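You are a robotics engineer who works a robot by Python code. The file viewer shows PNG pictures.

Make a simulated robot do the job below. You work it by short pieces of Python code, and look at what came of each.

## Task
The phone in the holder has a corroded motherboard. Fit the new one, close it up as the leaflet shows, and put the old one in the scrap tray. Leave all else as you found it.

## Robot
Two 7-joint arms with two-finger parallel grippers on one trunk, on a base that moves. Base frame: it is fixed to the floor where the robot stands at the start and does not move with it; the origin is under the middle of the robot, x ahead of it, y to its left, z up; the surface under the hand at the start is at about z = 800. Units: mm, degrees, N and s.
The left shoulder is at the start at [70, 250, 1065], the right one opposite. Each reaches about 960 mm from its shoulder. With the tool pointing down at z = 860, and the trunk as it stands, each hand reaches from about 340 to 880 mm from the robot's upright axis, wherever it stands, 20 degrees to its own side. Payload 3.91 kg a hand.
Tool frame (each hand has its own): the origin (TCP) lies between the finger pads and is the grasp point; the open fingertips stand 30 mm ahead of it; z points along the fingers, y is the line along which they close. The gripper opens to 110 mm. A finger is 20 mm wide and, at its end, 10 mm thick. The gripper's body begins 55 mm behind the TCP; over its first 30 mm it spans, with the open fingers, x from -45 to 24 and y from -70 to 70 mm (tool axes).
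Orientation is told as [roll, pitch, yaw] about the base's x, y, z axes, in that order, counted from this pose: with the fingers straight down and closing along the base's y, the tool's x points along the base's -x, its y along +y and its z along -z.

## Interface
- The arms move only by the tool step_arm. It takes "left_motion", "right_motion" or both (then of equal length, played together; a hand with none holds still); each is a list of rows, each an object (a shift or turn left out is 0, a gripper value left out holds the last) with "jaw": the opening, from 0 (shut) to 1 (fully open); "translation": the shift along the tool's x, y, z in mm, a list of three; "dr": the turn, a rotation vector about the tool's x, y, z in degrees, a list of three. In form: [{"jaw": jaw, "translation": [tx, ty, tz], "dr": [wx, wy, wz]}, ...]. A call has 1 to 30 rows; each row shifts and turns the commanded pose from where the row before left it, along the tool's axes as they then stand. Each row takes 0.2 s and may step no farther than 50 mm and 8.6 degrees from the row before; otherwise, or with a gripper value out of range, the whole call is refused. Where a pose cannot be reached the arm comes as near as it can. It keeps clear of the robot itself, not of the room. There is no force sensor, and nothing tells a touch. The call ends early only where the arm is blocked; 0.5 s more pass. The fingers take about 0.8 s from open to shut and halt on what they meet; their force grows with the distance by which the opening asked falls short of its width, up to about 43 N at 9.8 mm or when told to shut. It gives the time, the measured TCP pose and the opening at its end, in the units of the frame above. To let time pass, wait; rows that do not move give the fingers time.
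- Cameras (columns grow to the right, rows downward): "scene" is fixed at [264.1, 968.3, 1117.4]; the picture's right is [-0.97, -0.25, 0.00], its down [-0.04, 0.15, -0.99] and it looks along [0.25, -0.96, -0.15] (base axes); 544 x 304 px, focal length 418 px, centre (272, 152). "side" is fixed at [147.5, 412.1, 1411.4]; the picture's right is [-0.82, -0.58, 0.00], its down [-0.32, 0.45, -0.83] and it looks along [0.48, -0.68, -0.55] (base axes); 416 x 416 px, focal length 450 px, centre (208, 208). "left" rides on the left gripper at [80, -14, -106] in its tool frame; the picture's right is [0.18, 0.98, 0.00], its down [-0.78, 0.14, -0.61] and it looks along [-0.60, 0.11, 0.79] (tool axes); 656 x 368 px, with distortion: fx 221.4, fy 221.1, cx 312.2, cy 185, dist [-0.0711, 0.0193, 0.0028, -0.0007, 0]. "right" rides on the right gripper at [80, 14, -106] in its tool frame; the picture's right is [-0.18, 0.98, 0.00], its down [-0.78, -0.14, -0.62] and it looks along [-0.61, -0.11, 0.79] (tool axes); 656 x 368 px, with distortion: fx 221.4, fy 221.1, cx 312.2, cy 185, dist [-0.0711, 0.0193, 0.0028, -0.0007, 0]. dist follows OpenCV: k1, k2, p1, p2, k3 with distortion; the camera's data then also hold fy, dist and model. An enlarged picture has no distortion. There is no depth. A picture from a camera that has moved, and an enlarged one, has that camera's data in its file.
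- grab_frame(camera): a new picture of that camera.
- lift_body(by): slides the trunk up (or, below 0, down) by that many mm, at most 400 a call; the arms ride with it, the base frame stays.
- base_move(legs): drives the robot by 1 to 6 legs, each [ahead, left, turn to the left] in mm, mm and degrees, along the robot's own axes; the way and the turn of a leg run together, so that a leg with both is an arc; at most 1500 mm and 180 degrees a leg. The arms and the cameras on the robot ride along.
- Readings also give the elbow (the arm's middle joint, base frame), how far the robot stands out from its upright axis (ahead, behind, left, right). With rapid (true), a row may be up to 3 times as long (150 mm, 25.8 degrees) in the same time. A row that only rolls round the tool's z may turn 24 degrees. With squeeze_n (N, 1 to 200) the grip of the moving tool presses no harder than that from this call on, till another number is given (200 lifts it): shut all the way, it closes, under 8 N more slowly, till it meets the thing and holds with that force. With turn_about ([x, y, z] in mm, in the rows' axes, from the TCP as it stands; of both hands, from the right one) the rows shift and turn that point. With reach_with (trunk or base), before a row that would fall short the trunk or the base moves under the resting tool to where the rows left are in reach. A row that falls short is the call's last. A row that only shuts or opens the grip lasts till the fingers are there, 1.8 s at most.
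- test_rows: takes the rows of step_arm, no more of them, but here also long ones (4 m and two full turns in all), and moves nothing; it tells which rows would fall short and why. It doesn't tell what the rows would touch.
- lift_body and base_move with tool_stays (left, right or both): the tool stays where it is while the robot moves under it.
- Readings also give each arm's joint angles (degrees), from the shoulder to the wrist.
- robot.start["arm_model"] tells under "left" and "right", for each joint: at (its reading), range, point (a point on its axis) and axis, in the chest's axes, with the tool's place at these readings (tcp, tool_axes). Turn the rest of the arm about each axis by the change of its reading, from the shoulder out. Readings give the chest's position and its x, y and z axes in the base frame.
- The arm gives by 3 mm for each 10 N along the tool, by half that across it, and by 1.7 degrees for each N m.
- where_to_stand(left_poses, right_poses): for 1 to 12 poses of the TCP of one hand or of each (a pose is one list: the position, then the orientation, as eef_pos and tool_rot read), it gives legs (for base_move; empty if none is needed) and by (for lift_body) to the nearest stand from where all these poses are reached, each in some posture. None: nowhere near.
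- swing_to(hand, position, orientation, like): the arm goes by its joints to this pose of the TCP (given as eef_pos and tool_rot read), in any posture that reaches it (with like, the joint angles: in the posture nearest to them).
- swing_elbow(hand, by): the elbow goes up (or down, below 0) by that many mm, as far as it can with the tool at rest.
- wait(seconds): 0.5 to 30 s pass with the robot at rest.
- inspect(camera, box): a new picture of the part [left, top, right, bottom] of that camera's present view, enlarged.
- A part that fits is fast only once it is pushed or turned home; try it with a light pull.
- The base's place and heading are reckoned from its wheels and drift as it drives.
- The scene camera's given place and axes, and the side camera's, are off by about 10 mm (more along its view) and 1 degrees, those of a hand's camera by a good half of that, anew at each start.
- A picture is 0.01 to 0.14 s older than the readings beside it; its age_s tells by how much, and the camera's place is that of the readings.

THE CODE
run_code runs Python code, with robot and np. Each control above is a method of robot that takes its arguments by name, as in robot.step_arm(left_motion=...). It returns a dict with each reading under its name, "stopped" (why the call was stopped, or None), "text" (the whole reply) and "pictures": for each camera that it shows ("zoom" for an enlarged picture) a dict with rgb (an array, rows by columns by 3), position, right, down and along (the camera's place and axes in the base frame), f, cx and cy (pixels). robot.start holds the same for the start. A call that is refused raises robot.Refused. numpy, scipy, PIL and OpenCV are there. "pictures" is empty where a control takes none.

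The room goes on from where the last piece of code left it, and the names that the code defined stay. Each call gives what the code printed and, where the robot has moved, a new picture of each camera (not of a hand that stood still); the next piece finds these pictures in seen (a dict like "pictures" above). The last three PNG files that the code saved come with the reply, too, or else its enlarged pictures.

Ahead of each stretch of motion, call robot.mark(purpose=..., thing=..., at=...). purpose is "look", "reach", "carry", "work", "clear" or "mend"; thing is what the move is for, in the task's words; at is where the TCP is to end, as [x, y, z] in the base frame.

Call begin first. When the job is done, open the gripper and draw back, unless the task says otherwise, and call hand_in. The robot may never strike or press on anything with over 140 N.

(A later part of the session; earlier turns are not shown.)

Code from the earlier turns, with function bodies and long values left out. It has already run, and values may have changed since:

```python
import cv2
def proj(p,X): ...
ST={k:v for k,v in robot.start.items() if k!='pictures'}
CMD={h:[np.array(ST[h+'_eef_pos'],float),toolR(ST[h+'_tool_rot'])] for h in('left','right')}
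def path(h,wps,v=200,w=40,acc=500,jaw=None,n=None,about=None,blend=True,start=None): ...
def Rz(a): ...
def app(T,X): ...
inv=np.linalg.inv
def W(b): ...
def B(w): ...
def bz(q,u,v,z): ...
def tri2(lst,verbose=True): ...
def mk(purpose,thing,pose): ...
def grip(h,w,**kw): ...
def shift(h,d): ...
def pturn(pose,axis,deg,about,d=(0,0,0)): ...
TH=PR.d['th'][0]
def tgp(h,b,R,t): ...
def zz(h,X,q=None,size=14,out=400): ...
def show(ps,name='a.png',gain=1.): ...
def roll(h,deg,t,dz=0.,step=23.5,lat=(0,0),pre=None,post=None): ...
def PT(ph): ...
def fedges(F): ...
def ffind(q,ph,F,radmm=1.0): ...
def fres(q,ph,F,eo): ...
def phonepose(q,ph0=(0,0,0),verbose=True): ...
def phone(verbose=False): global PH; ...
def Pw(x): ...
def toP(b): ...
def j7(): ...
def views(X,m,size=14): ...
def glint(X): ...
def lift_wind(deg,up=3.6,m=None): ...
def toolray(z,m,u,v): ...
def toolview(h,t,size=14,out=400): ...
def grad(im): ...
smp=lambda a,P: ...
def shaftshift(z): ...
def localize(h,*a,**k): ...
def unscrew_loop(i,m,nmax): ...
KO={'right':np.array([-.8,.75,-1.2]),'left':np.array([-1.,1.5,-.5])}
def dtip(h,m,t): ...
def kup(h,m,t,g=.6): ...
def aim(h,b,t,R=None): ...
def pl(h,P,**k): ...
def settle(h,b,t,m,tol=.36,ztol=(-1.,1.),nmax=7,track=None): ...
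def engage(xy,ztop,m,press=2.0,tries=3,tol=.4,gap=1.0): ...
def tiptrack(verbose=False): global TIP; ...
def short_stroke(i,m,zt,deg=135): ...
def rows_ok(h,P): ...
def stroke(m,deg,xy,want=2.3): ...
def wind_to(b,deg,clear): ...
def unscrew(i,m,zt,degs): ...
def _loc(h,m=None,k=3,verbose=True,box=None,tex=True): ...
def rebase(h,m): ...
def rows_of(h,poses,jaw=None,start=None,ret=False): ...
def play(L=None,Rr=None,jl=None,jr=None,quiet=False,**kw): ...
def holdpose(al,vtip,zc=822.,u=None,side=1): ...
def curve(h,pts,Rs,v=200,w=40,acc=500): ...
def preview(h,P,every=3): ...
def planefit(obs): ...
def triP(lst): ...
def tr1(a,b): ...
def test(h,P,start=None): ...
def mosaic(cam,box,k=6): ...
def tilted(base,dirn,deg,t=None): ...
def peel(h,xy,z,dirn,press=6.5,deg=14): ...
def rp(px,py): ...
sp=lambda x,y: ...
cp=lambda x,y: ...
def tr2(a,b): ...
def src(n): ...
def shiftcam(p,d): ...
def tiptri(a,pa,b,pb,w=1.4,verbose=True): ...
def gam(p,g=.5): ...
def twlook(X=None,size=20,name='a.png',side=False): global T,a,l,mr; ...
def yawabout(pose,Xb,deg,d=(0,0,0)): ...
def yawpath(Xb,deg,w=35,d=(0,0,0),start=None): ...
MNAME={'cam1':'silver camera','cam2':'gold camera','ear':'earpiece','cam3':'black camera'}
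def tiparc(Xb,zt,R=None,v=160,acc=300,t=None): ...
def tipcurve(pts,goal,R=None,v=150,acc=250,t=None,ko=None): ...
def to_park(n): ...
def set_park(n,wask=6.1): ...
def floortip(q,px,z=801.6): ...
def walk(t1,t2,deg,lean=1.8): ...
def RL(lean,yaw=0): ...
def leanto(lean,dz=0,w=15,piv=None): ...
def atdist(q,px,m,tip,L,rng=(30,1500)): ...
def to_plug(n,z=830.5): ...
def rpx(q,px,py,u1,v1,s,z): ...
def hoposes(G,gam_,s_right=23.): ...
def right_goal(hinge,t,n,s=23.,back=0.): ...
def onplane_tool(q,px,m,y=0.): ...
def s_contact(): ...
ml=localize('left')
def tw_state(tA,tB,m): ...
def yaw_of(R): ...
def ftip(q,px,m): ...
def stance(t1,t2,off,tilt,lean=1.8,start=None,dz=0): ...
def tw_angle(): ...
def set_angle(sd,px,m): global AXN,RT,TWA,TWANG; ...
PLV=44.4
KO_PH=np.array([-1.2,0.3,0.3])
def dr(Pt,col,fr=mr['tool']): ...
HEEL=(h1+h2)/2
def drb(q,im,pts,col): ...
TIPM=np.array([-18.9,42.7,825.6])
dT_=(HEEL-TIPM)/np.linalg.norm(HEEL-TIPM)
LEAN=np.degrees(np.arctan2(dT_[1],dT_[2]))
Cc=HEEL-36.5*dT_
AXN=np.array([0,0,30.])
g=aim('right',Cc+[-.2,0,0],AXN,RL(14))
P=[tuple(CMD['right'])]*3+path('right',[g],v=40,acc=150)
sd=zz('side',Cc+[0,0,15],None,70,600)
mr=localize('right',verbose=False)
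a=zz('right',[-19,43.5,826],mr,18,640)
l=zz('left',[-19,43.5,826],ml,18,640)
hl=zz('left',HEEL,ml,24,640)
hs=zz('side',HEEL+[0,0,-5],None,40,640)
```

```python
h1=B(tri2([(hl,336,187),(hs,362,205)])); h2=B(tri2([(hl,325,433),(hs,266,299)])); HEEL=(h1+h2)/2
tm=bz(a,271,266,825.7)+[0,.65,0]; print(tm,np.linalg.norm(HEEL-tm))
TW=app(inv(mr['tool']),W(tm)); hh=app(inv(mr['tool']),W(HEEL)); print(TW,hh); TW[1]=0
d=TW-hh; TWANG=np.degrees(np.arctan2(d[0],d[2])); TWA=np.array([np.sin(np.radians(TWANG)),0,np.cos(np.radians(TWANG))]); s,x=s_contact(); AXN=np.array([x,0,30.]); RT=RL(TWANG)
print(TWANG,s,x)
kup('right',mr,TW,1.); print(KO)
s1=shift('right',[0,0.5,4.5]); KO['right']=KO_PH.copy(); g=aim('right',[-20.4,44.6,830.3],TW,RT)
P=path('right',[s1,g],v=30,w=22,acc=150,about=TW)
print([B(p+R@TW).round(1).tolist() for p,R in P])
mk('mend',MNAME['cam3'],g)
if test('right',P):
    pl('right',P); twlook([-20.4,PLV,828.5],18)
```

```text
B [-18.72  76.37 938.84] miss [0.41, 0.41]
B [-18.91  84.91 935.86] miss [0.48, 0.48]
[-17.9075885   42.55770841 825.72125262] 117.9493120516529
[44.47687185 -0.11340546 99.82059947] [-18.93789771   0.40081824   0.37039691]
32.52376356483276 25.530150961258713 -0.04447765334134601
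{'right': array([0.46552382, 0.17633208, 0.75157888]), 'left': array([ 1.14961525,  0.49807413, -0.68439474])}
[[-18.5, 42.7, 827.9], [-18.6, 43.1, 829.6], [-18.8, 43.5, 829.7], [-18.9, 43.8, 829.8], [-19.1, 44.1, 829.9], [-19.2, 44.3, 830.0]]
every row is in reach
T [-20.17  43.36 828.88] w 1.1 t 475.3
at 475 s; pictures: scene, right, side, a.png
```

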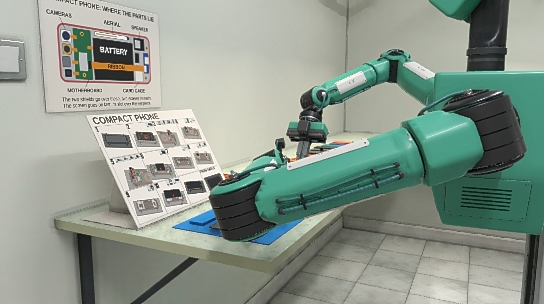

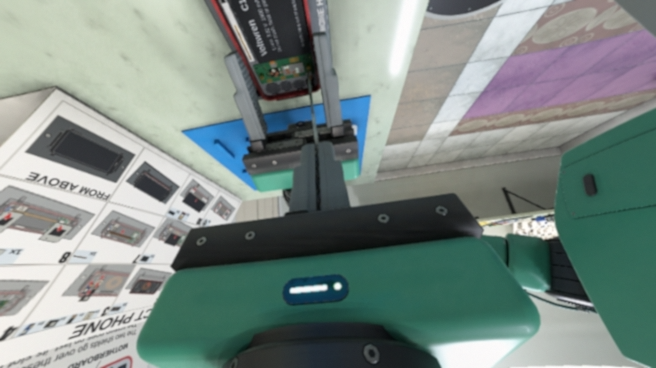

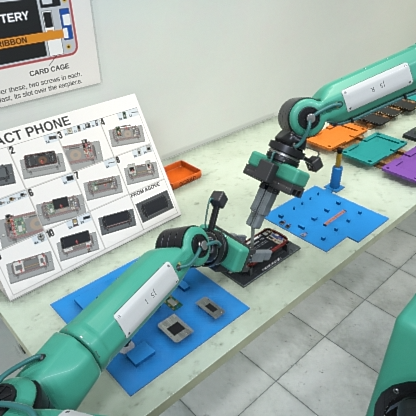

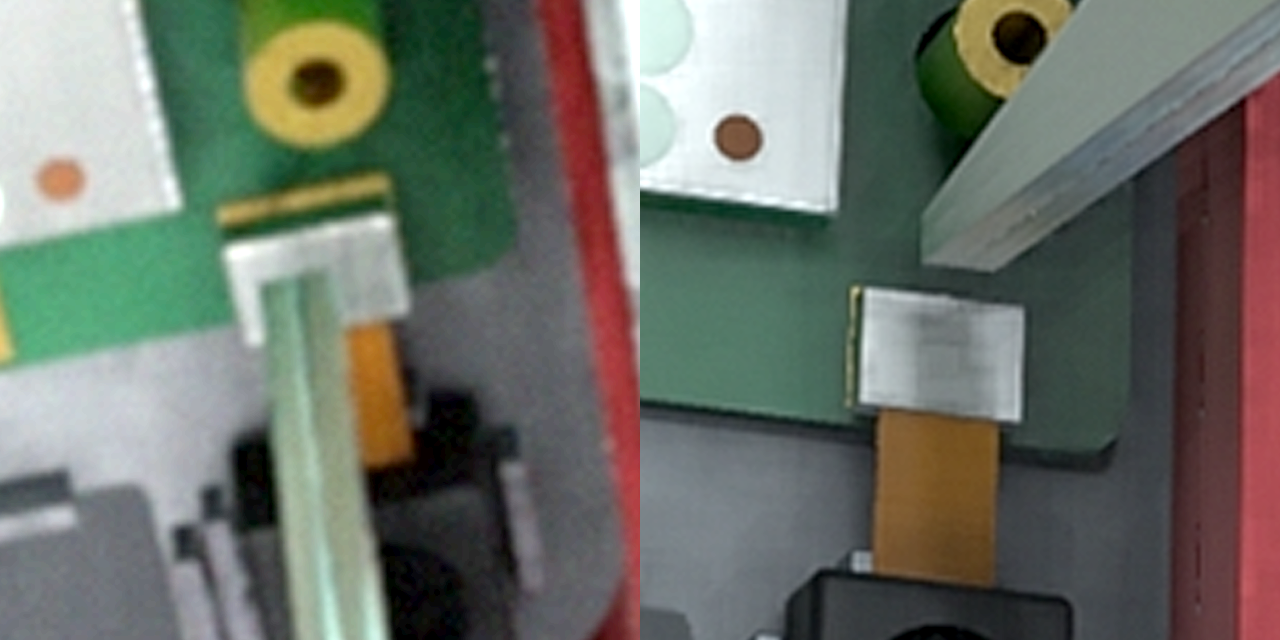

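```python
t1=tiptri(a,(298,277),l,(319,268),w=1.3); TW=app(inv(mr['tool']),W(t1)); print(TW)
print(bz(l,301,354,826.5), 'lean',np.degrees(np.arcsin((Rz(-TH)@mr['tool'][:3,:3]@TWA)[:2])))
d=np.array([-20.3,44.4,827.8])-t1
g=shift('right',d); mk('reach',MNAME['cam3'],g)
pl('right',path('right',[g],v=10))
twlook([-20.4,PLV,827.5],18)
```

```text
B [-20.08  42.56 829.48] miss [0.02, 0.02]
[44.83176996 -0.08842176 98.87827484]
[-20.40013109  44.86167798 826.52267734] lean [ 0.06172595 -0.30819645]
T [-19.72  44.86 828.22] w 1.1 t 476.0
at 476 s; pictures: scene, side, a.png
```

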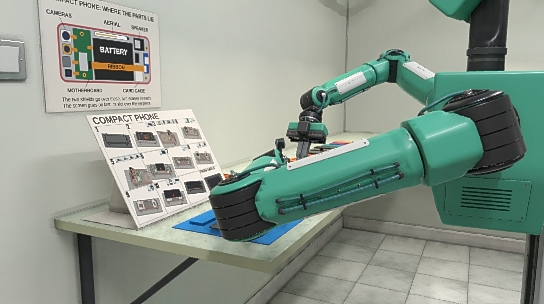

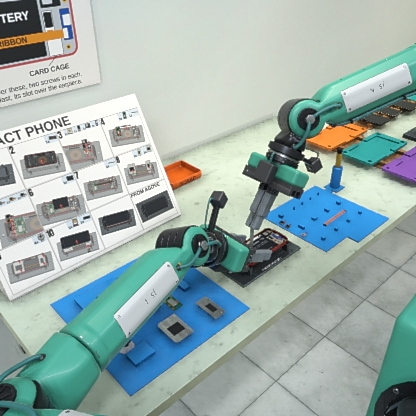

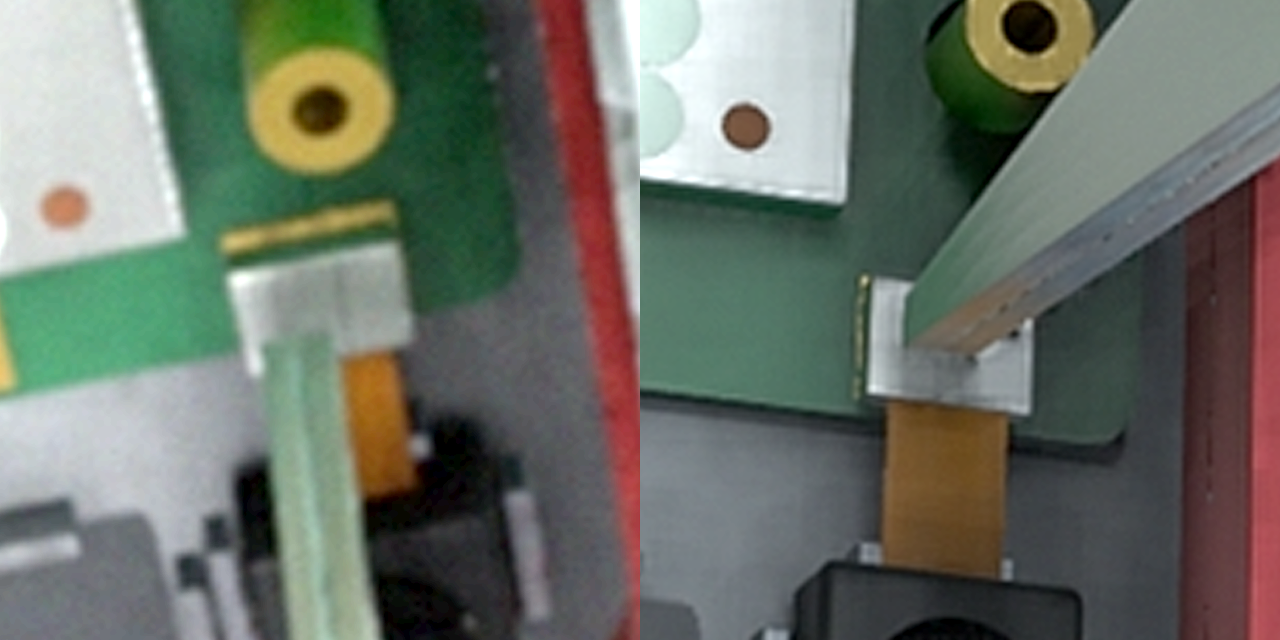

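```python
g=shift('right',[-1.1,-0.2,-0.4]); mk('reach',MNAME['cam3'],g)
pl('right',[g]); mr=localize('right',verbose=False); T=B(app(mr['tool'],TW)); print(T)
if abs(T[0]+20.7)<.65 and 43.9<T[1]<45.5 and T[2]>826.7:
    grip('right',3.35)
twlook([-20.4,PLV,827],18)
```

```text
[-19.96793535  44.77794984 828.22839047]
T [-19.98  44.78 828.22] w 1.1 t 476.5
at 476 s; pictures: scene, side, a.png
```

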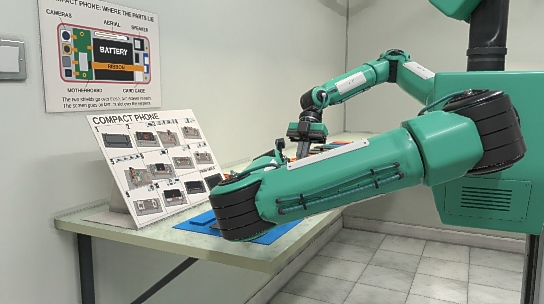

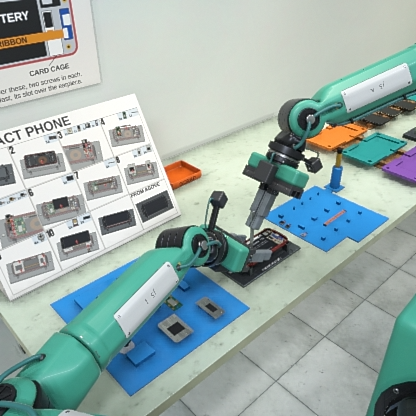

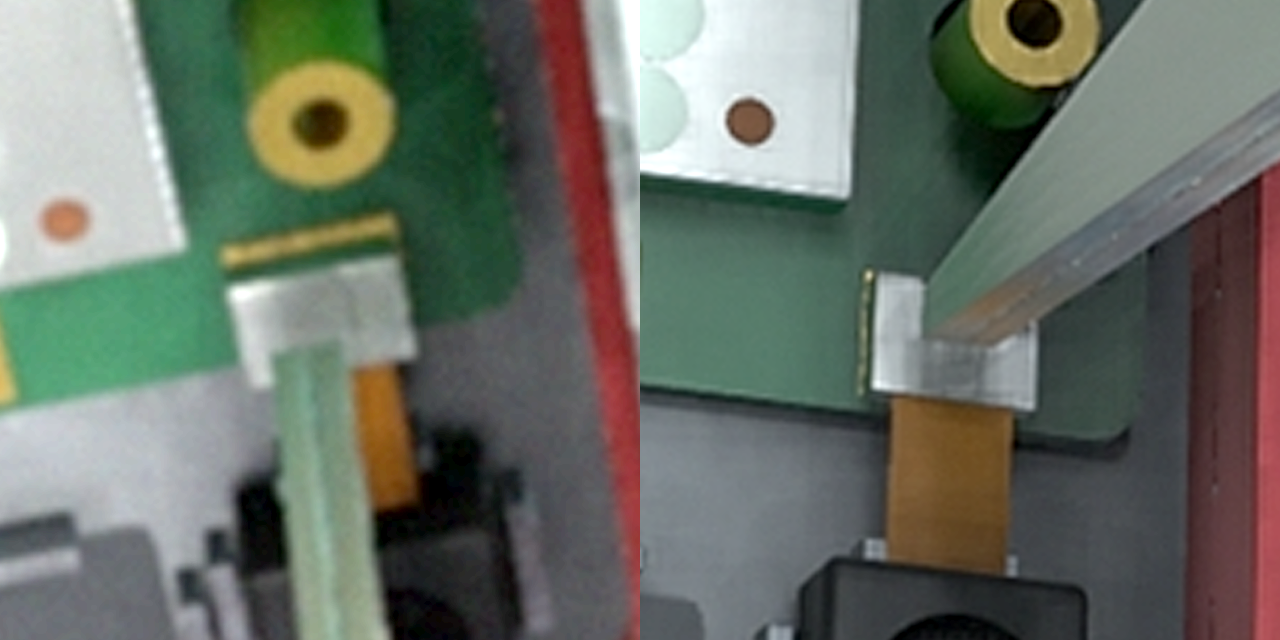

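```python
grip('right',3.35)
twlook([-20.4,PLV,827],18)
```

```text
right t 477.2 pos [ 476.8 -221.2  935.7] rot [-0.1, -32.5, 78.4] w 2.8 err [-1.2 -0.7 -0.3] [-0.03 -0.06 -0.19] q [-52.9, 130.4, 50.5, 119.5, -53.1, 43.5, 140.9]
T [-20.8   44.55 828.05] w 2.8 t 477.2
at 477 s; pictures: scene, side, a.png
```

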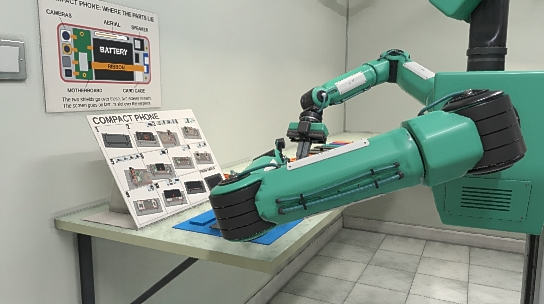

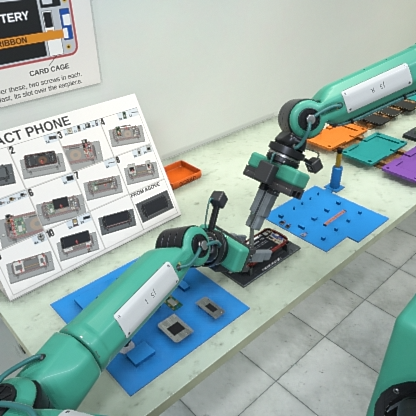

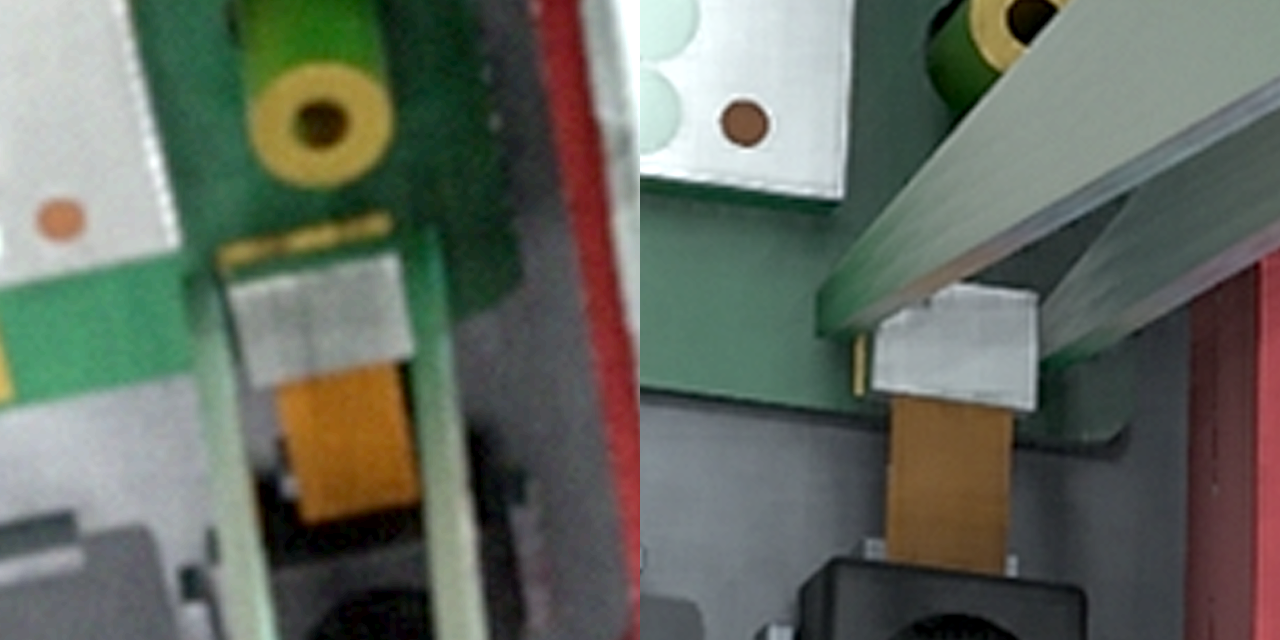

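```python
tA=tiptri(a,(203,276),l,(192,338),w=1.3); tB=tiptri(a,(424,232),l,(418,366),w=1.3)
s,g,off=tw_state(tA,tB,mr)
mk('reach',MNAME['cam3'],CMD['right'])
grip('right',0,squeeze_n=4); grip('right',0,squeeze_n=40)
twlook([-20.4,PLV,827],18)
```

```text
B [-17.23  44.28 825.35] miss [0.1, 0.1]
B [-23.68  44.25 825.46] miss [0.03, 0.03]
s 23.5 gap 5.4 N 0.36 w 3.22 pad-tips [-0.6  1.2 84.8]
right t 478.1 pos [ 476.8 -220.9  936.1] rot [-0.2, -32.0, 78.5] w 2.2 err [-1.2 -0.4  0.1] [-0.54 -0.04 -0.15] q [-52.6, 130.6, 50.4, 119.5, -53.2, 43.6, 141.1]
right t 478.6 pos [ 477.1 -220.9  935.9] rot [-0.1, -32.0, 78.3] w 1.4 err [-0.9 -0.4 -0.1] [-0.52  0.04 -0.29] q [-52.8, 130.7, 50.4, 119.3, -53.0, 43.7, 141.0]
T [-20.78  44.28 828.1 ] w 1.4 t 478.6
at 479 s; pictures: scene, side, a.png
```

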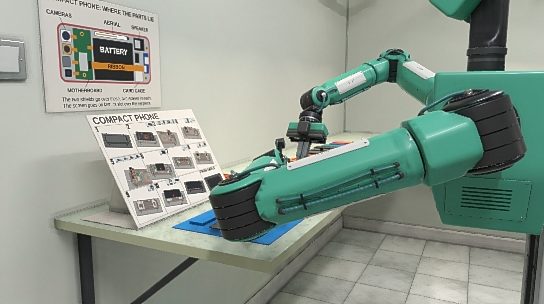

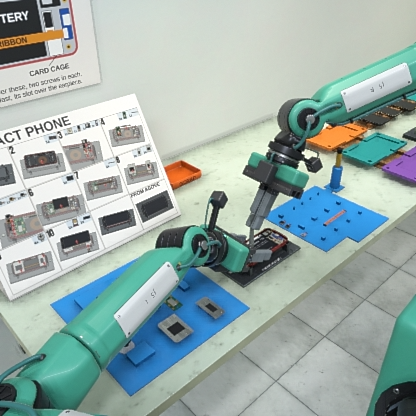

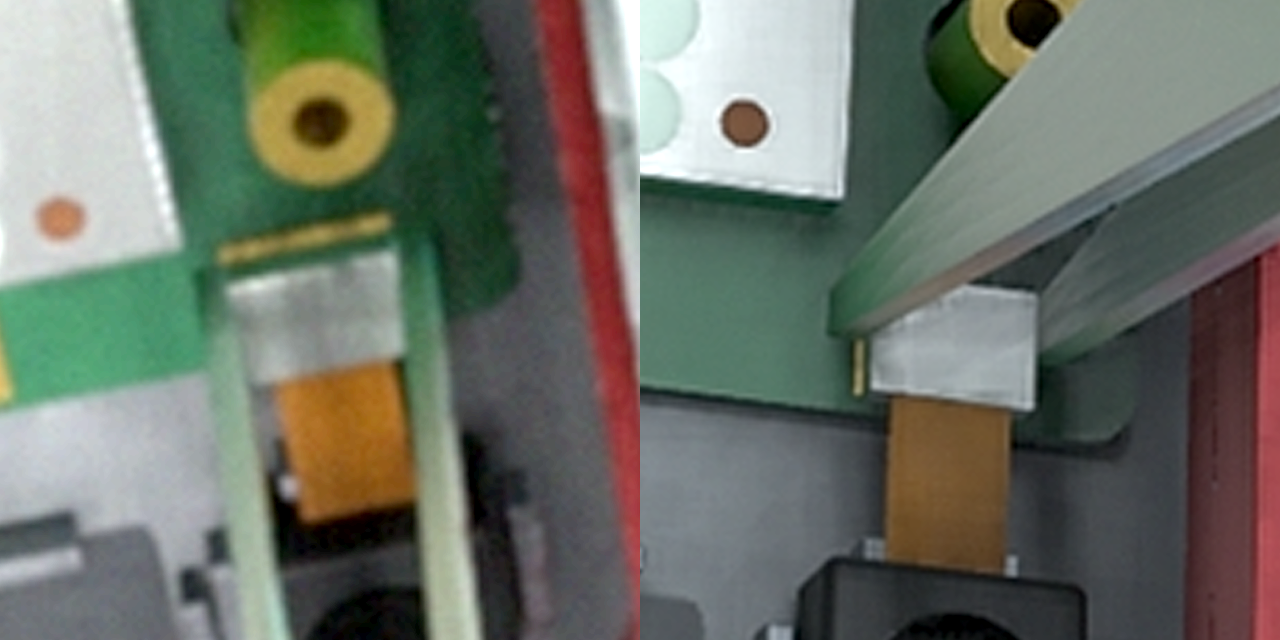

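```python
g=shift('right',[0.2,0,5]); mk('work',MNAME['cam3'],g)
pl('right',path('right',[g],v=7))
twlook([-20.4,PLV+4,830],26)
sd=tw_angle(); show([sd['rgb']],'b.png')
```

```text
T [-19.82  43.6  833.26] w 1.4 t 479.8
at 480 s; pictures: scene, right, side, a.png, b.png
```

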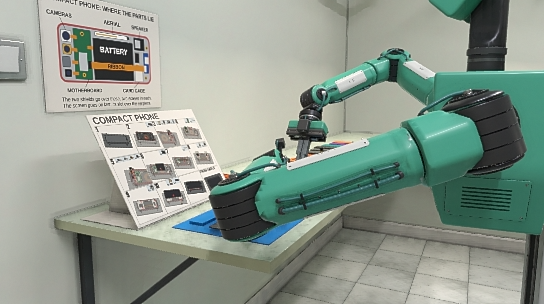

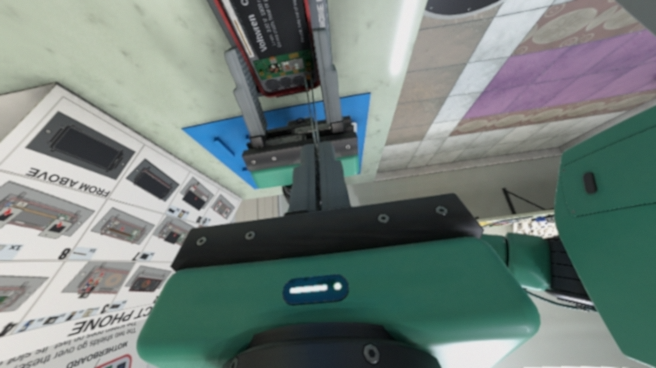

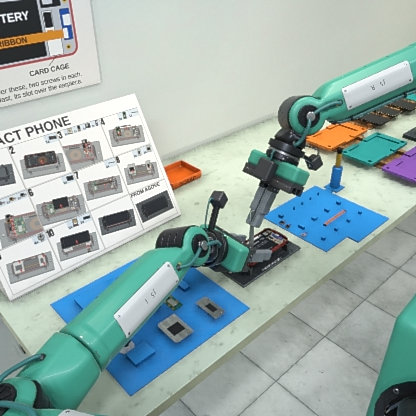

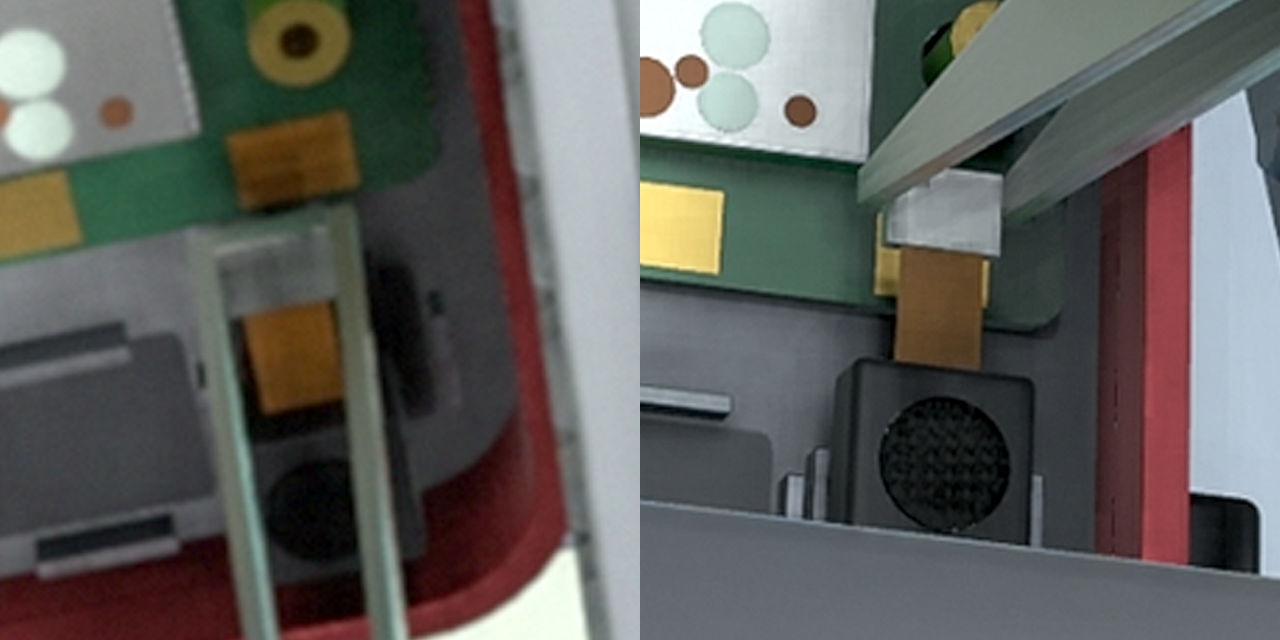

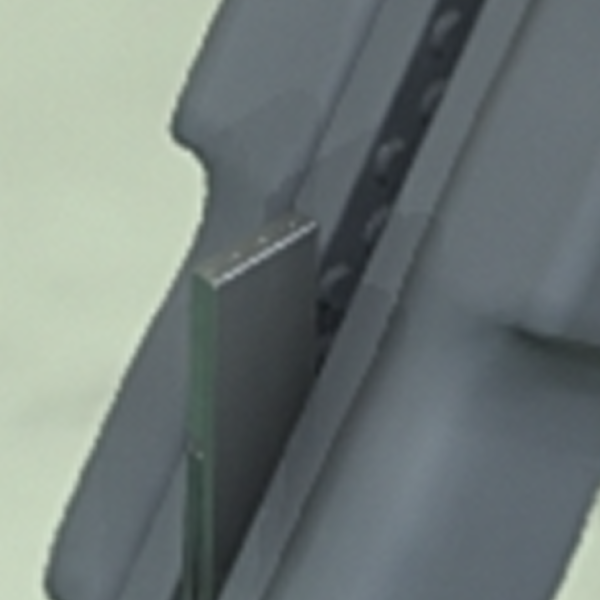

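```python
tA=tiptri(a,(202,232),l,(230,203),w=1.3); tB=tiptri(a,(343,205),l,(373,221),w=1.3)
tm=(tA+tB)/2; TW=app(inv(mr['tool']),W(tm)); print(TW); TW[1]=0
set_angle(sd,(203,280),mr)
KO_MAT=np.array([0.2,-0.5,1.0])
to_park('cam3')
```

```text
B [-16.44  43.45 830.3 ] miss [0.09, 0.09]
B [-22.27  43.44 830.46] miss [0.07, 0.07]
[ 46.50168167  -0.54658429 101.23571472]
heel [-24.8   0.    6.6] L 118.5 angle 34.9 s 21.8 axis x -3.1
[[-20.0, 43.0, 835.0], [-20.0, 33.0, 844.0], [-18.0, 10.0, 844.0], [-18.0, -19.0, 844.0], [-21.0, -47.0, 845.0], [-27.0, -75.0, 845.0], [-33.0, -102.0, 845.0], [-40.0, -130.0, 843.0], [-42.0, -140.0, 824.0], [-42.0, -140.0, 809.0], [-42.0, -140.0, 805.0]]
every row is in reach
T [ -41.86 -141.3   804.24] w 1.4 t 482.4
at 482 s; pictures: scene, right, side, a.png
```

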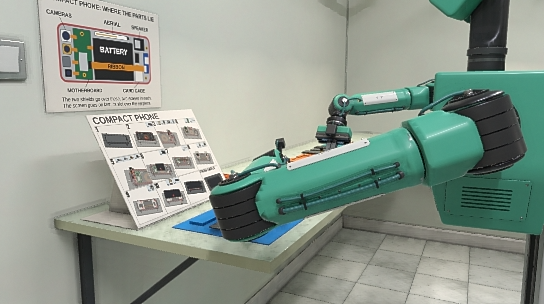

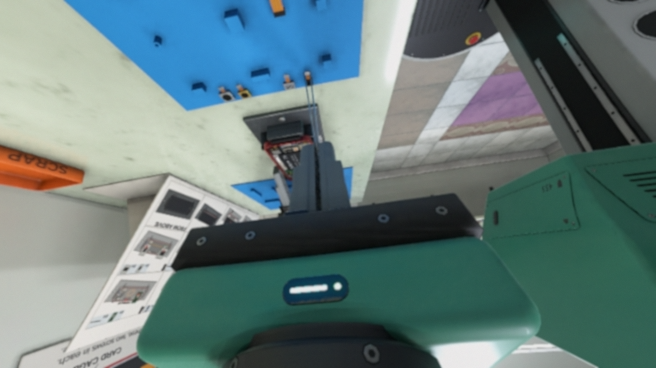

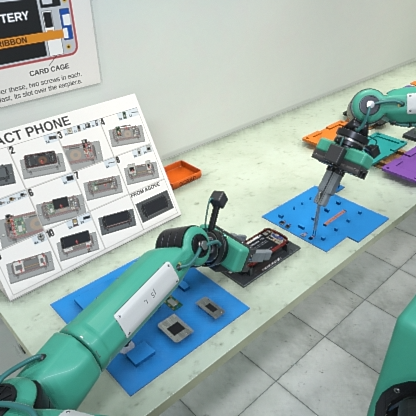

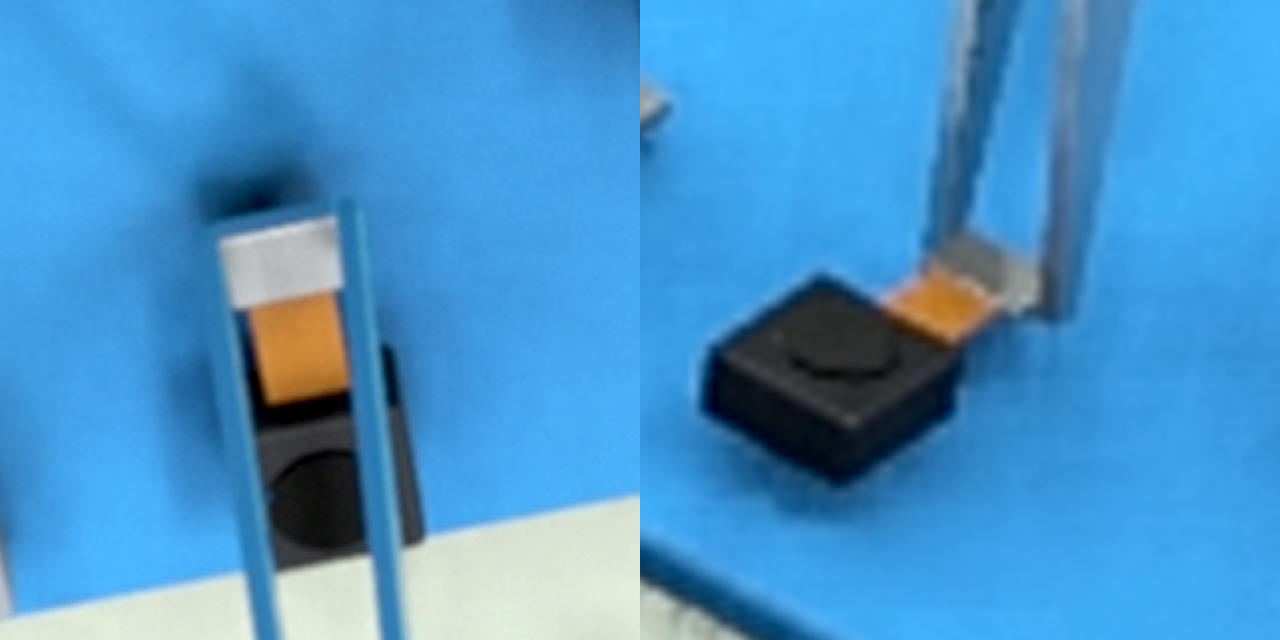

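```python
def tw_overlay(size=130,out=1000,name='b.png'):
    Xc=B(app(mr['tool'],TW-66*TWA)); sd=zz('side',Xc,None,size,out); im=sd['rgb'].copy()
    def dr(Pt,col):
        q=np.array([proj(sd,app(mr['tool'],np.array(p,float))) for p in Pt]); cv2.polylines(im,[np.round(q*16).astype(np.int32)],False,col,1,cv2.LINE_AA,4)
    n_=np.array([TWA[2],0,-TWA[0]]); y=np.array([0,1.,0])
    dr([TW-.65*n_+3.4*y,TW-45*TWA-4.45*n_+2.3*y,TW-117.8*TWA-4.45*n_+y,TW-117.8*TWA+4.45*n_+y,TW-45*TWA+4.45*n_+2.3*y,TW+.65*n_+3.4*y],(255,0,0))
    dr([[-10,1,-20],[-10,1,30],[-10,11,30],[10,11,30],[10,11,0]],(255,255,0))
    show([im],name); return sd
sd=tw_overlay()
print('lean of tip direction (u,v)',np.degrees(np.arcsin((Rz(-TH)@mr['tool'][:3,:3]@TWA)[:2])))
```

```text
lean of tip direction (u,v) [ 0.08346916 -0.68322669]
at 482 s; pictures: b.png
```

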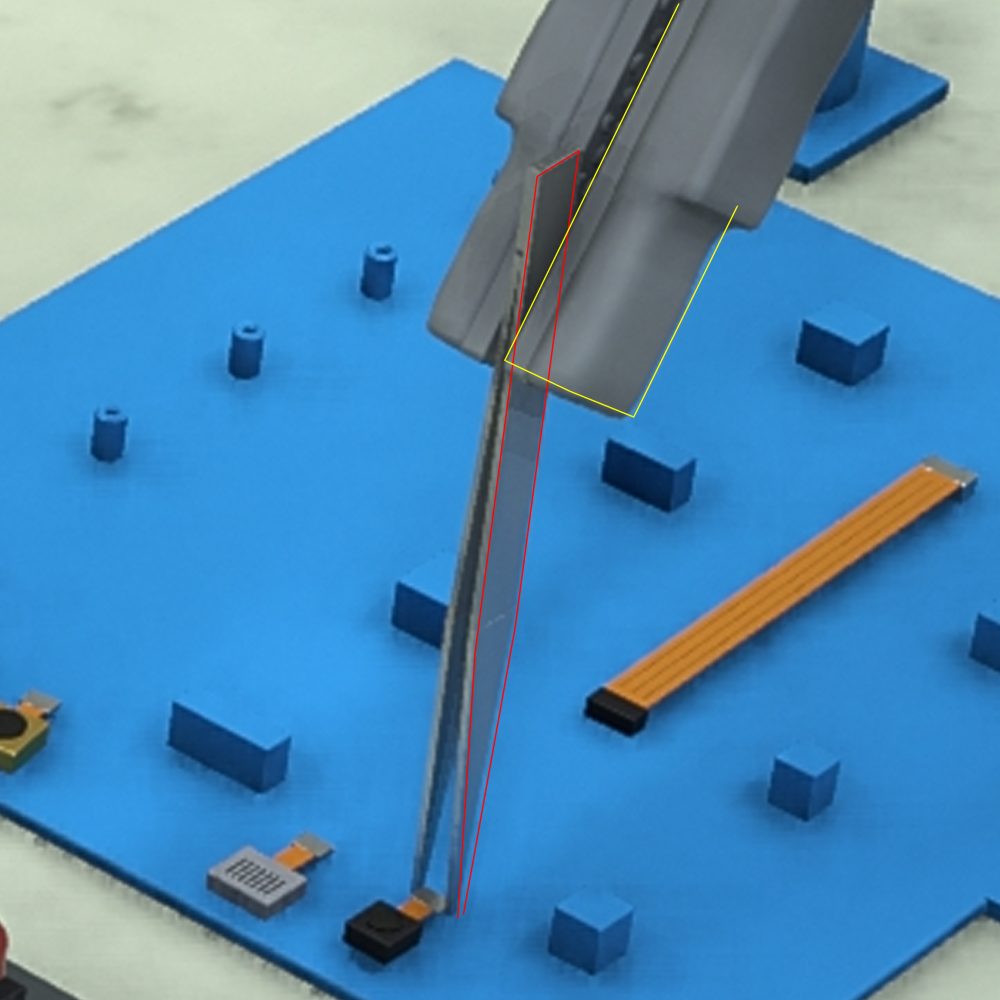

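```python
T=B(app(mr['tool'],TW))
g=pturn(CMD['right'],[1,0,0],1.6,TW,[0,0,802.6-T[2]])
mk('carry',MNAME['cam3'],g)
pl('right',path('right',[g],v=10,w=8,about=TW))
mr=localize('right',verbose=False); T=B(app(mr['tool'],TW)); print(T,np.degrees(np.arcsin((Rz(-TH)@mr['tool'][:3,:3]@TWA)[:2])))
if 801.9<T[2]<803.4:
    mk('clear',MNAME['cam3'],CMD['right']); grip('right',3.3)
twlook([T[0],T[1],802],26,side=True)
```

```text
[ -41.97068841 -140.93557963  803.97375191] [0.13218434 0.95923145]
T [ -41.97 -140.93  803.97] w 1.4 t 483.0
at 483 s; pictures: scene, side, a.png
```

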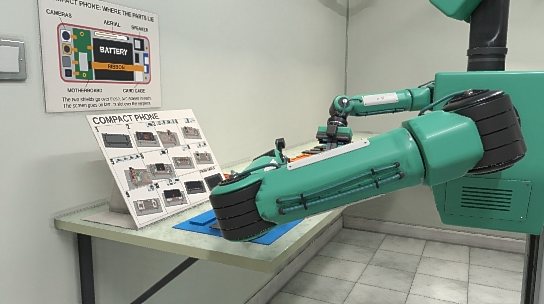

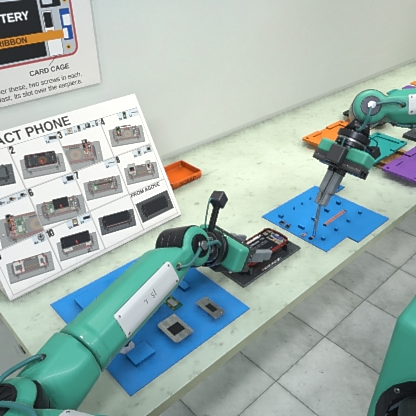

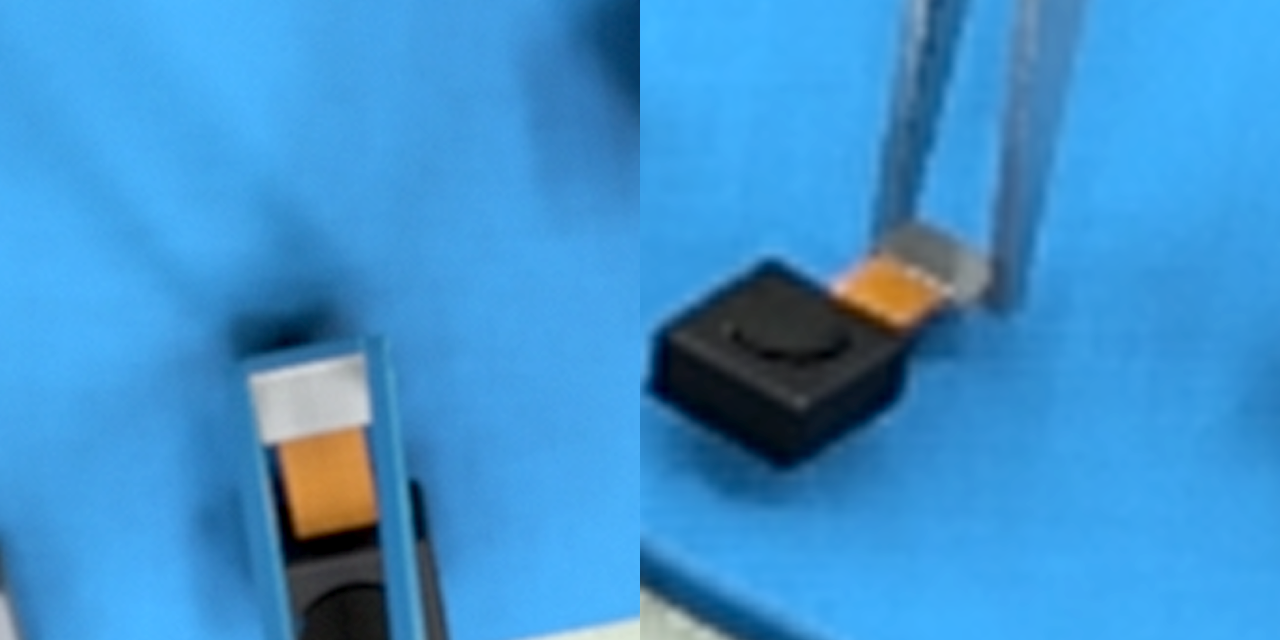

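```python
g=shift('right',[0,0,-1.0]); pl('right',[g])
mr=localize('right',verbose=False); T=B(app(mr['tool'],TW)); print(T,np.degrees(np.arcsin((Rz(-TH)@mr['tool'][:3,:3]@TWA)[:2])))
if 801.7<T[2]<803.4:
    mk('clear',MNAME['cam3'],CMD['right']); grip('right',3.3)
twlook([T[0],T[1],802],26,side=True)
```

```text
[ -42.43224819 -141.36820185  802.37522226] [0.11178003 0.962757  ]
right t 484.3 pos [ 415.3 -405.9  912.5] rot [-0.1, -36.1, 78.4] w 3.4 err [-3.2 -0.5  1.5] [-0.32  0.   -0.2 ] q [-46.7, 100.1, 43.5, 116.9, -54.3, 63.4, 118.1]
T [ -42.02 -141.16  802.33] w 3.4 t 484.3
at 484 s; pictures: scene, side, a.png
```

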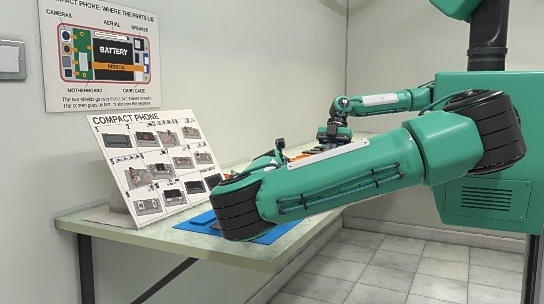

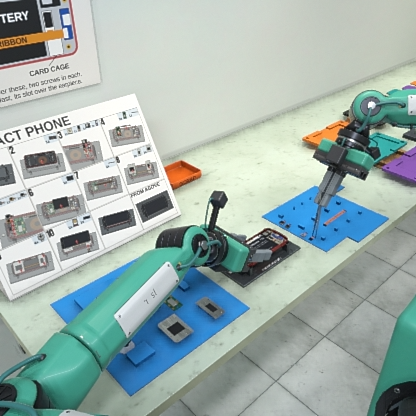

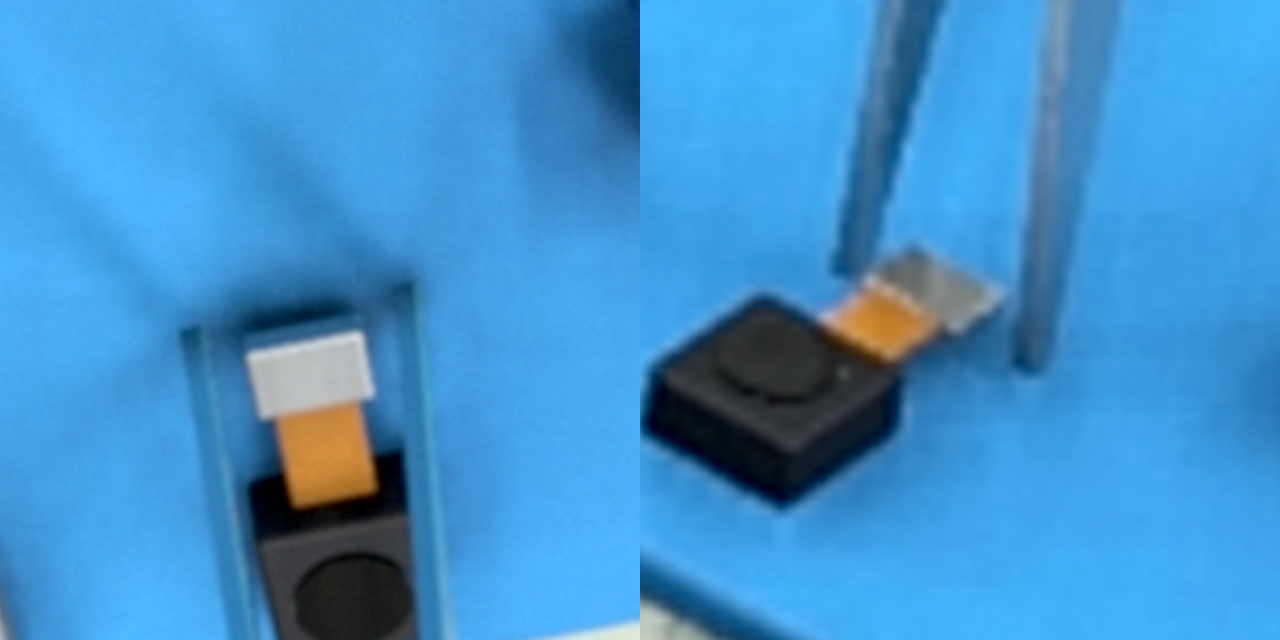

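```python
tA=ftip(a,(194,329),mr); tB=ftip(a,(403,286),mr); print(tA,tB)
for px in [(246,352),(361,330),(375,396),(259,419)]: print(bz(a,*px,803.25).round(2))
TW=app(inv(mr['tool']),W((tA+tB)/2)); print(TW); TW[1]=0
s,g,off=tw_state(tA,tB,mr)
sd=tw_angle(); show([sd['rgb']],'b.png')
```

```text
[ -37.31873724 -141.07076898  801.52231784] [ -45.96775448 -141.09207422  801.52179192]
[ -39.31 -141.71  803.17]
[ -44.04 -141.64  803.17]
[ -44.08 -138.1   803.17]
[ -39.22 -138.12  803.17]
[ 46.91516566  -0.37750546 101.93964207]
s 21.0 gap 7.6 N 0.298 w 3.53 pad-tips [-0.5 -1.6 87.6]
at 484 s; pictures: b.png
```

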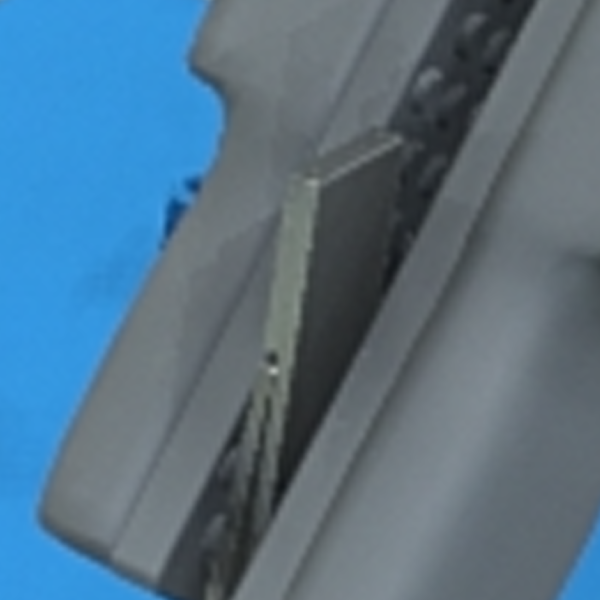

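```python
set_angle(sd,(302,180),mr)
s,g,off=tw_state(tA,tB,mr)
print(np.degrees(np.arcsin((Rz(-TH)@mr['tool'][:3,:3]@TWA)[:2])))
```

```text
heel [-22.5   0.    5.7] L 118.7 angle 33.6 s 22.1 axis x -0.9
s 22.1 gap 7.6 N 0.282 w 3.61 pad-tips [-0.5 -3.4 86.3]
[0.05938844 2.23216412]
at 484 s; pictures: none, as the robot has not moved
```

```python
def step_about(t1,t2,deg,tilt=0,lean=1.8,dz=0):
    "weight on t1, pads brought upright over the tips across the blades, then turn by deg about t1"
    kup('right',mr,AXN,1.); ax=B(app(mr['tool'],AXN)); off=ax-(t1+t2)/2
    e=(t1-t2)*[1,1,0]; e/=np.linalg.norm(e); n=np.array([-e[1],e[0],0]); d=e*(lean-off@e)-n*(off@n)+[0,0,dz]
    s1=pturn(CMD['right'],np.cross([0,0,1],e),tilt,AXN,d)
    return path('right',[s1],w=20,v=30)+yawpath(t1,deg,start=s1,w=30)
P=step_about(tB,tA,-19)
mk('clear',MNAME['cam3'],P[-1])
if test('right',P):
    pl('right',P); twlook([-41.7,-142,802],26,side=True); sd=tw_angle(); show([sd['rgb']],'b.png')
```

```text
every row is in reach
T [ -41.61 -137.73  801.57] w 3.4 t 485.8
at 486 s; pictures: scene, right, side, a.png, b.png
```

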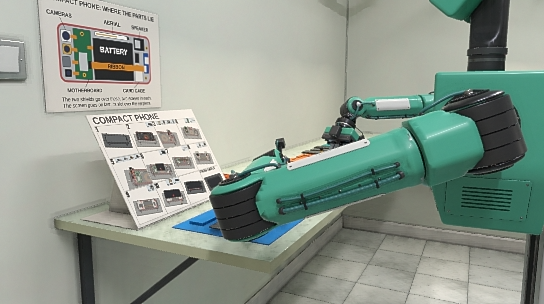

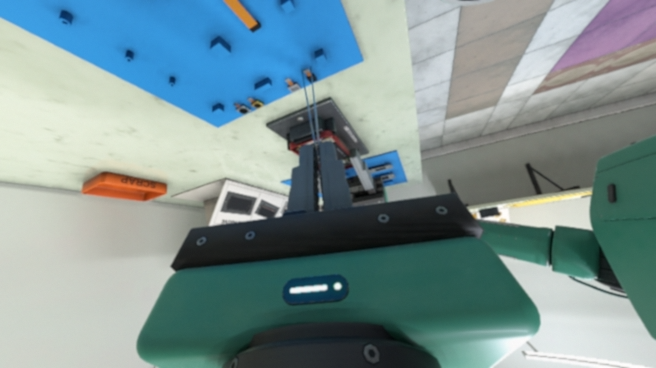

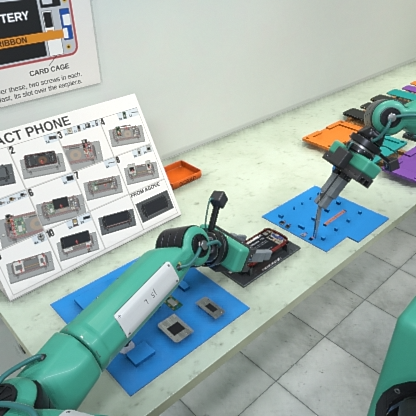

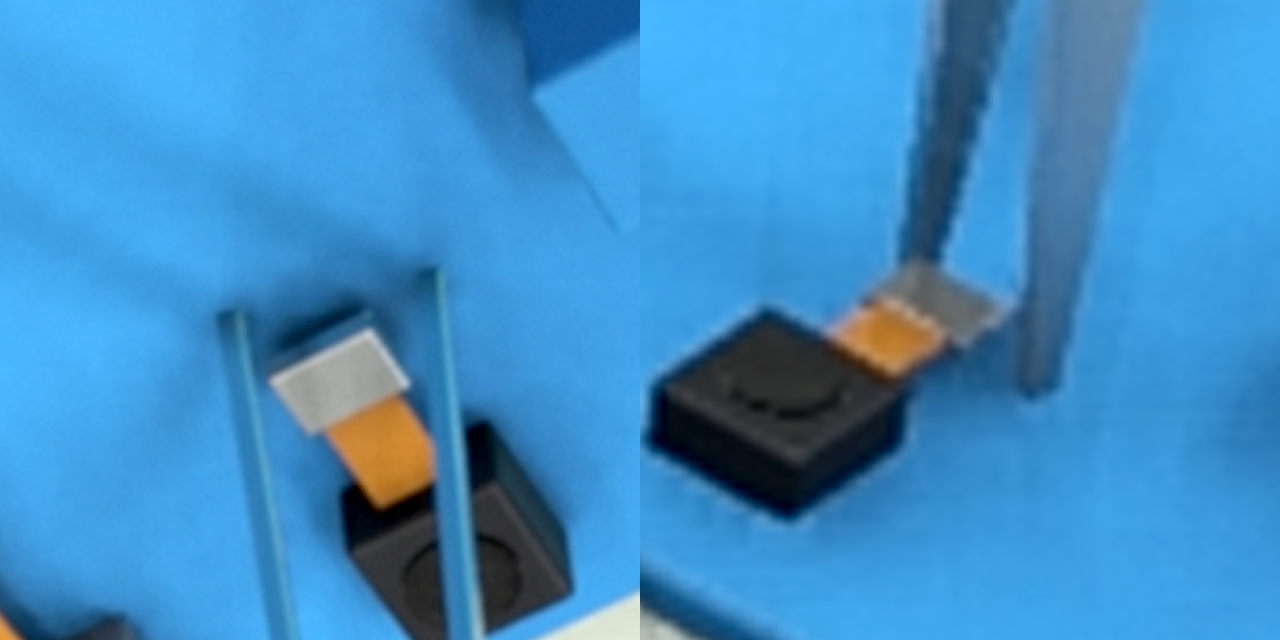

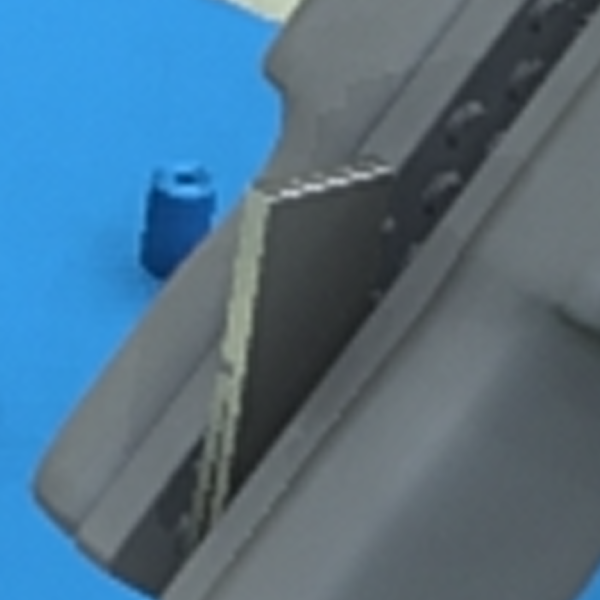

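```python
def remeasure(pA,pB,ph):
    global tA,tB,TW,s,off
    tA=ftip(a,pA,mr); tB=ftip(a,pB,mr); print(tA.round(2),tB.round(2))
    TW=app(inv(mr['tool']),W((tA+tB)/2)); print(TW.round(2)); TW[1]=0
    set_angle(sd,ph,mr); s,g_,off=tw_state(tA,tB,mr)
    print('tip direction',np.degrees(np.arcsin((Rz(-TH)@mr['tool'][:3,:3]@TWA)[:2])).round(1))
remeasure((231,312),(429,268),(258,195))
for px in [(270,379),(372,327),(410,385),(309,435)]: print(bz(a,*px,803.25).round(2))
```

```text
[ -38.46 -143.3   801.52] [ -46.26 -140.79  801.52]
[50.43 -0.69 99.42]
heel [-22.    0.    6.3] L 117.9 angle 35.7 s 23.2 axis x 0.5
s 23.2 gap 7.2 N 0.289 w 3.59 pad-tips [-1.2 -0.6 85.5]
tip direction [0.4 0.5]
[ -39.   -141.59  803.17]
[ -43.77 -141.62  803.17]
[ -43.67 -138.12  803.17]
[ -38.91 -138.13  803.17]
at 486 s; pictures: none, as the robot has not moved
```

```python
P=step_about(tA,tB,21,tilt=1.0)
mk('clear',MNAME['cam3'],P[-1])
if test('right',P):
    pl('right',P); twlook([-41.7,-143,802],26,side=True); sd=tw_angle(); show([sd['rgb']],'b.png')
```

```text
every row is in reach
T [ -41.23 -144.55  801.98] w 3.4 t 487.5
at 487 s; pictures: scene, right, side, a.png, b.png
```

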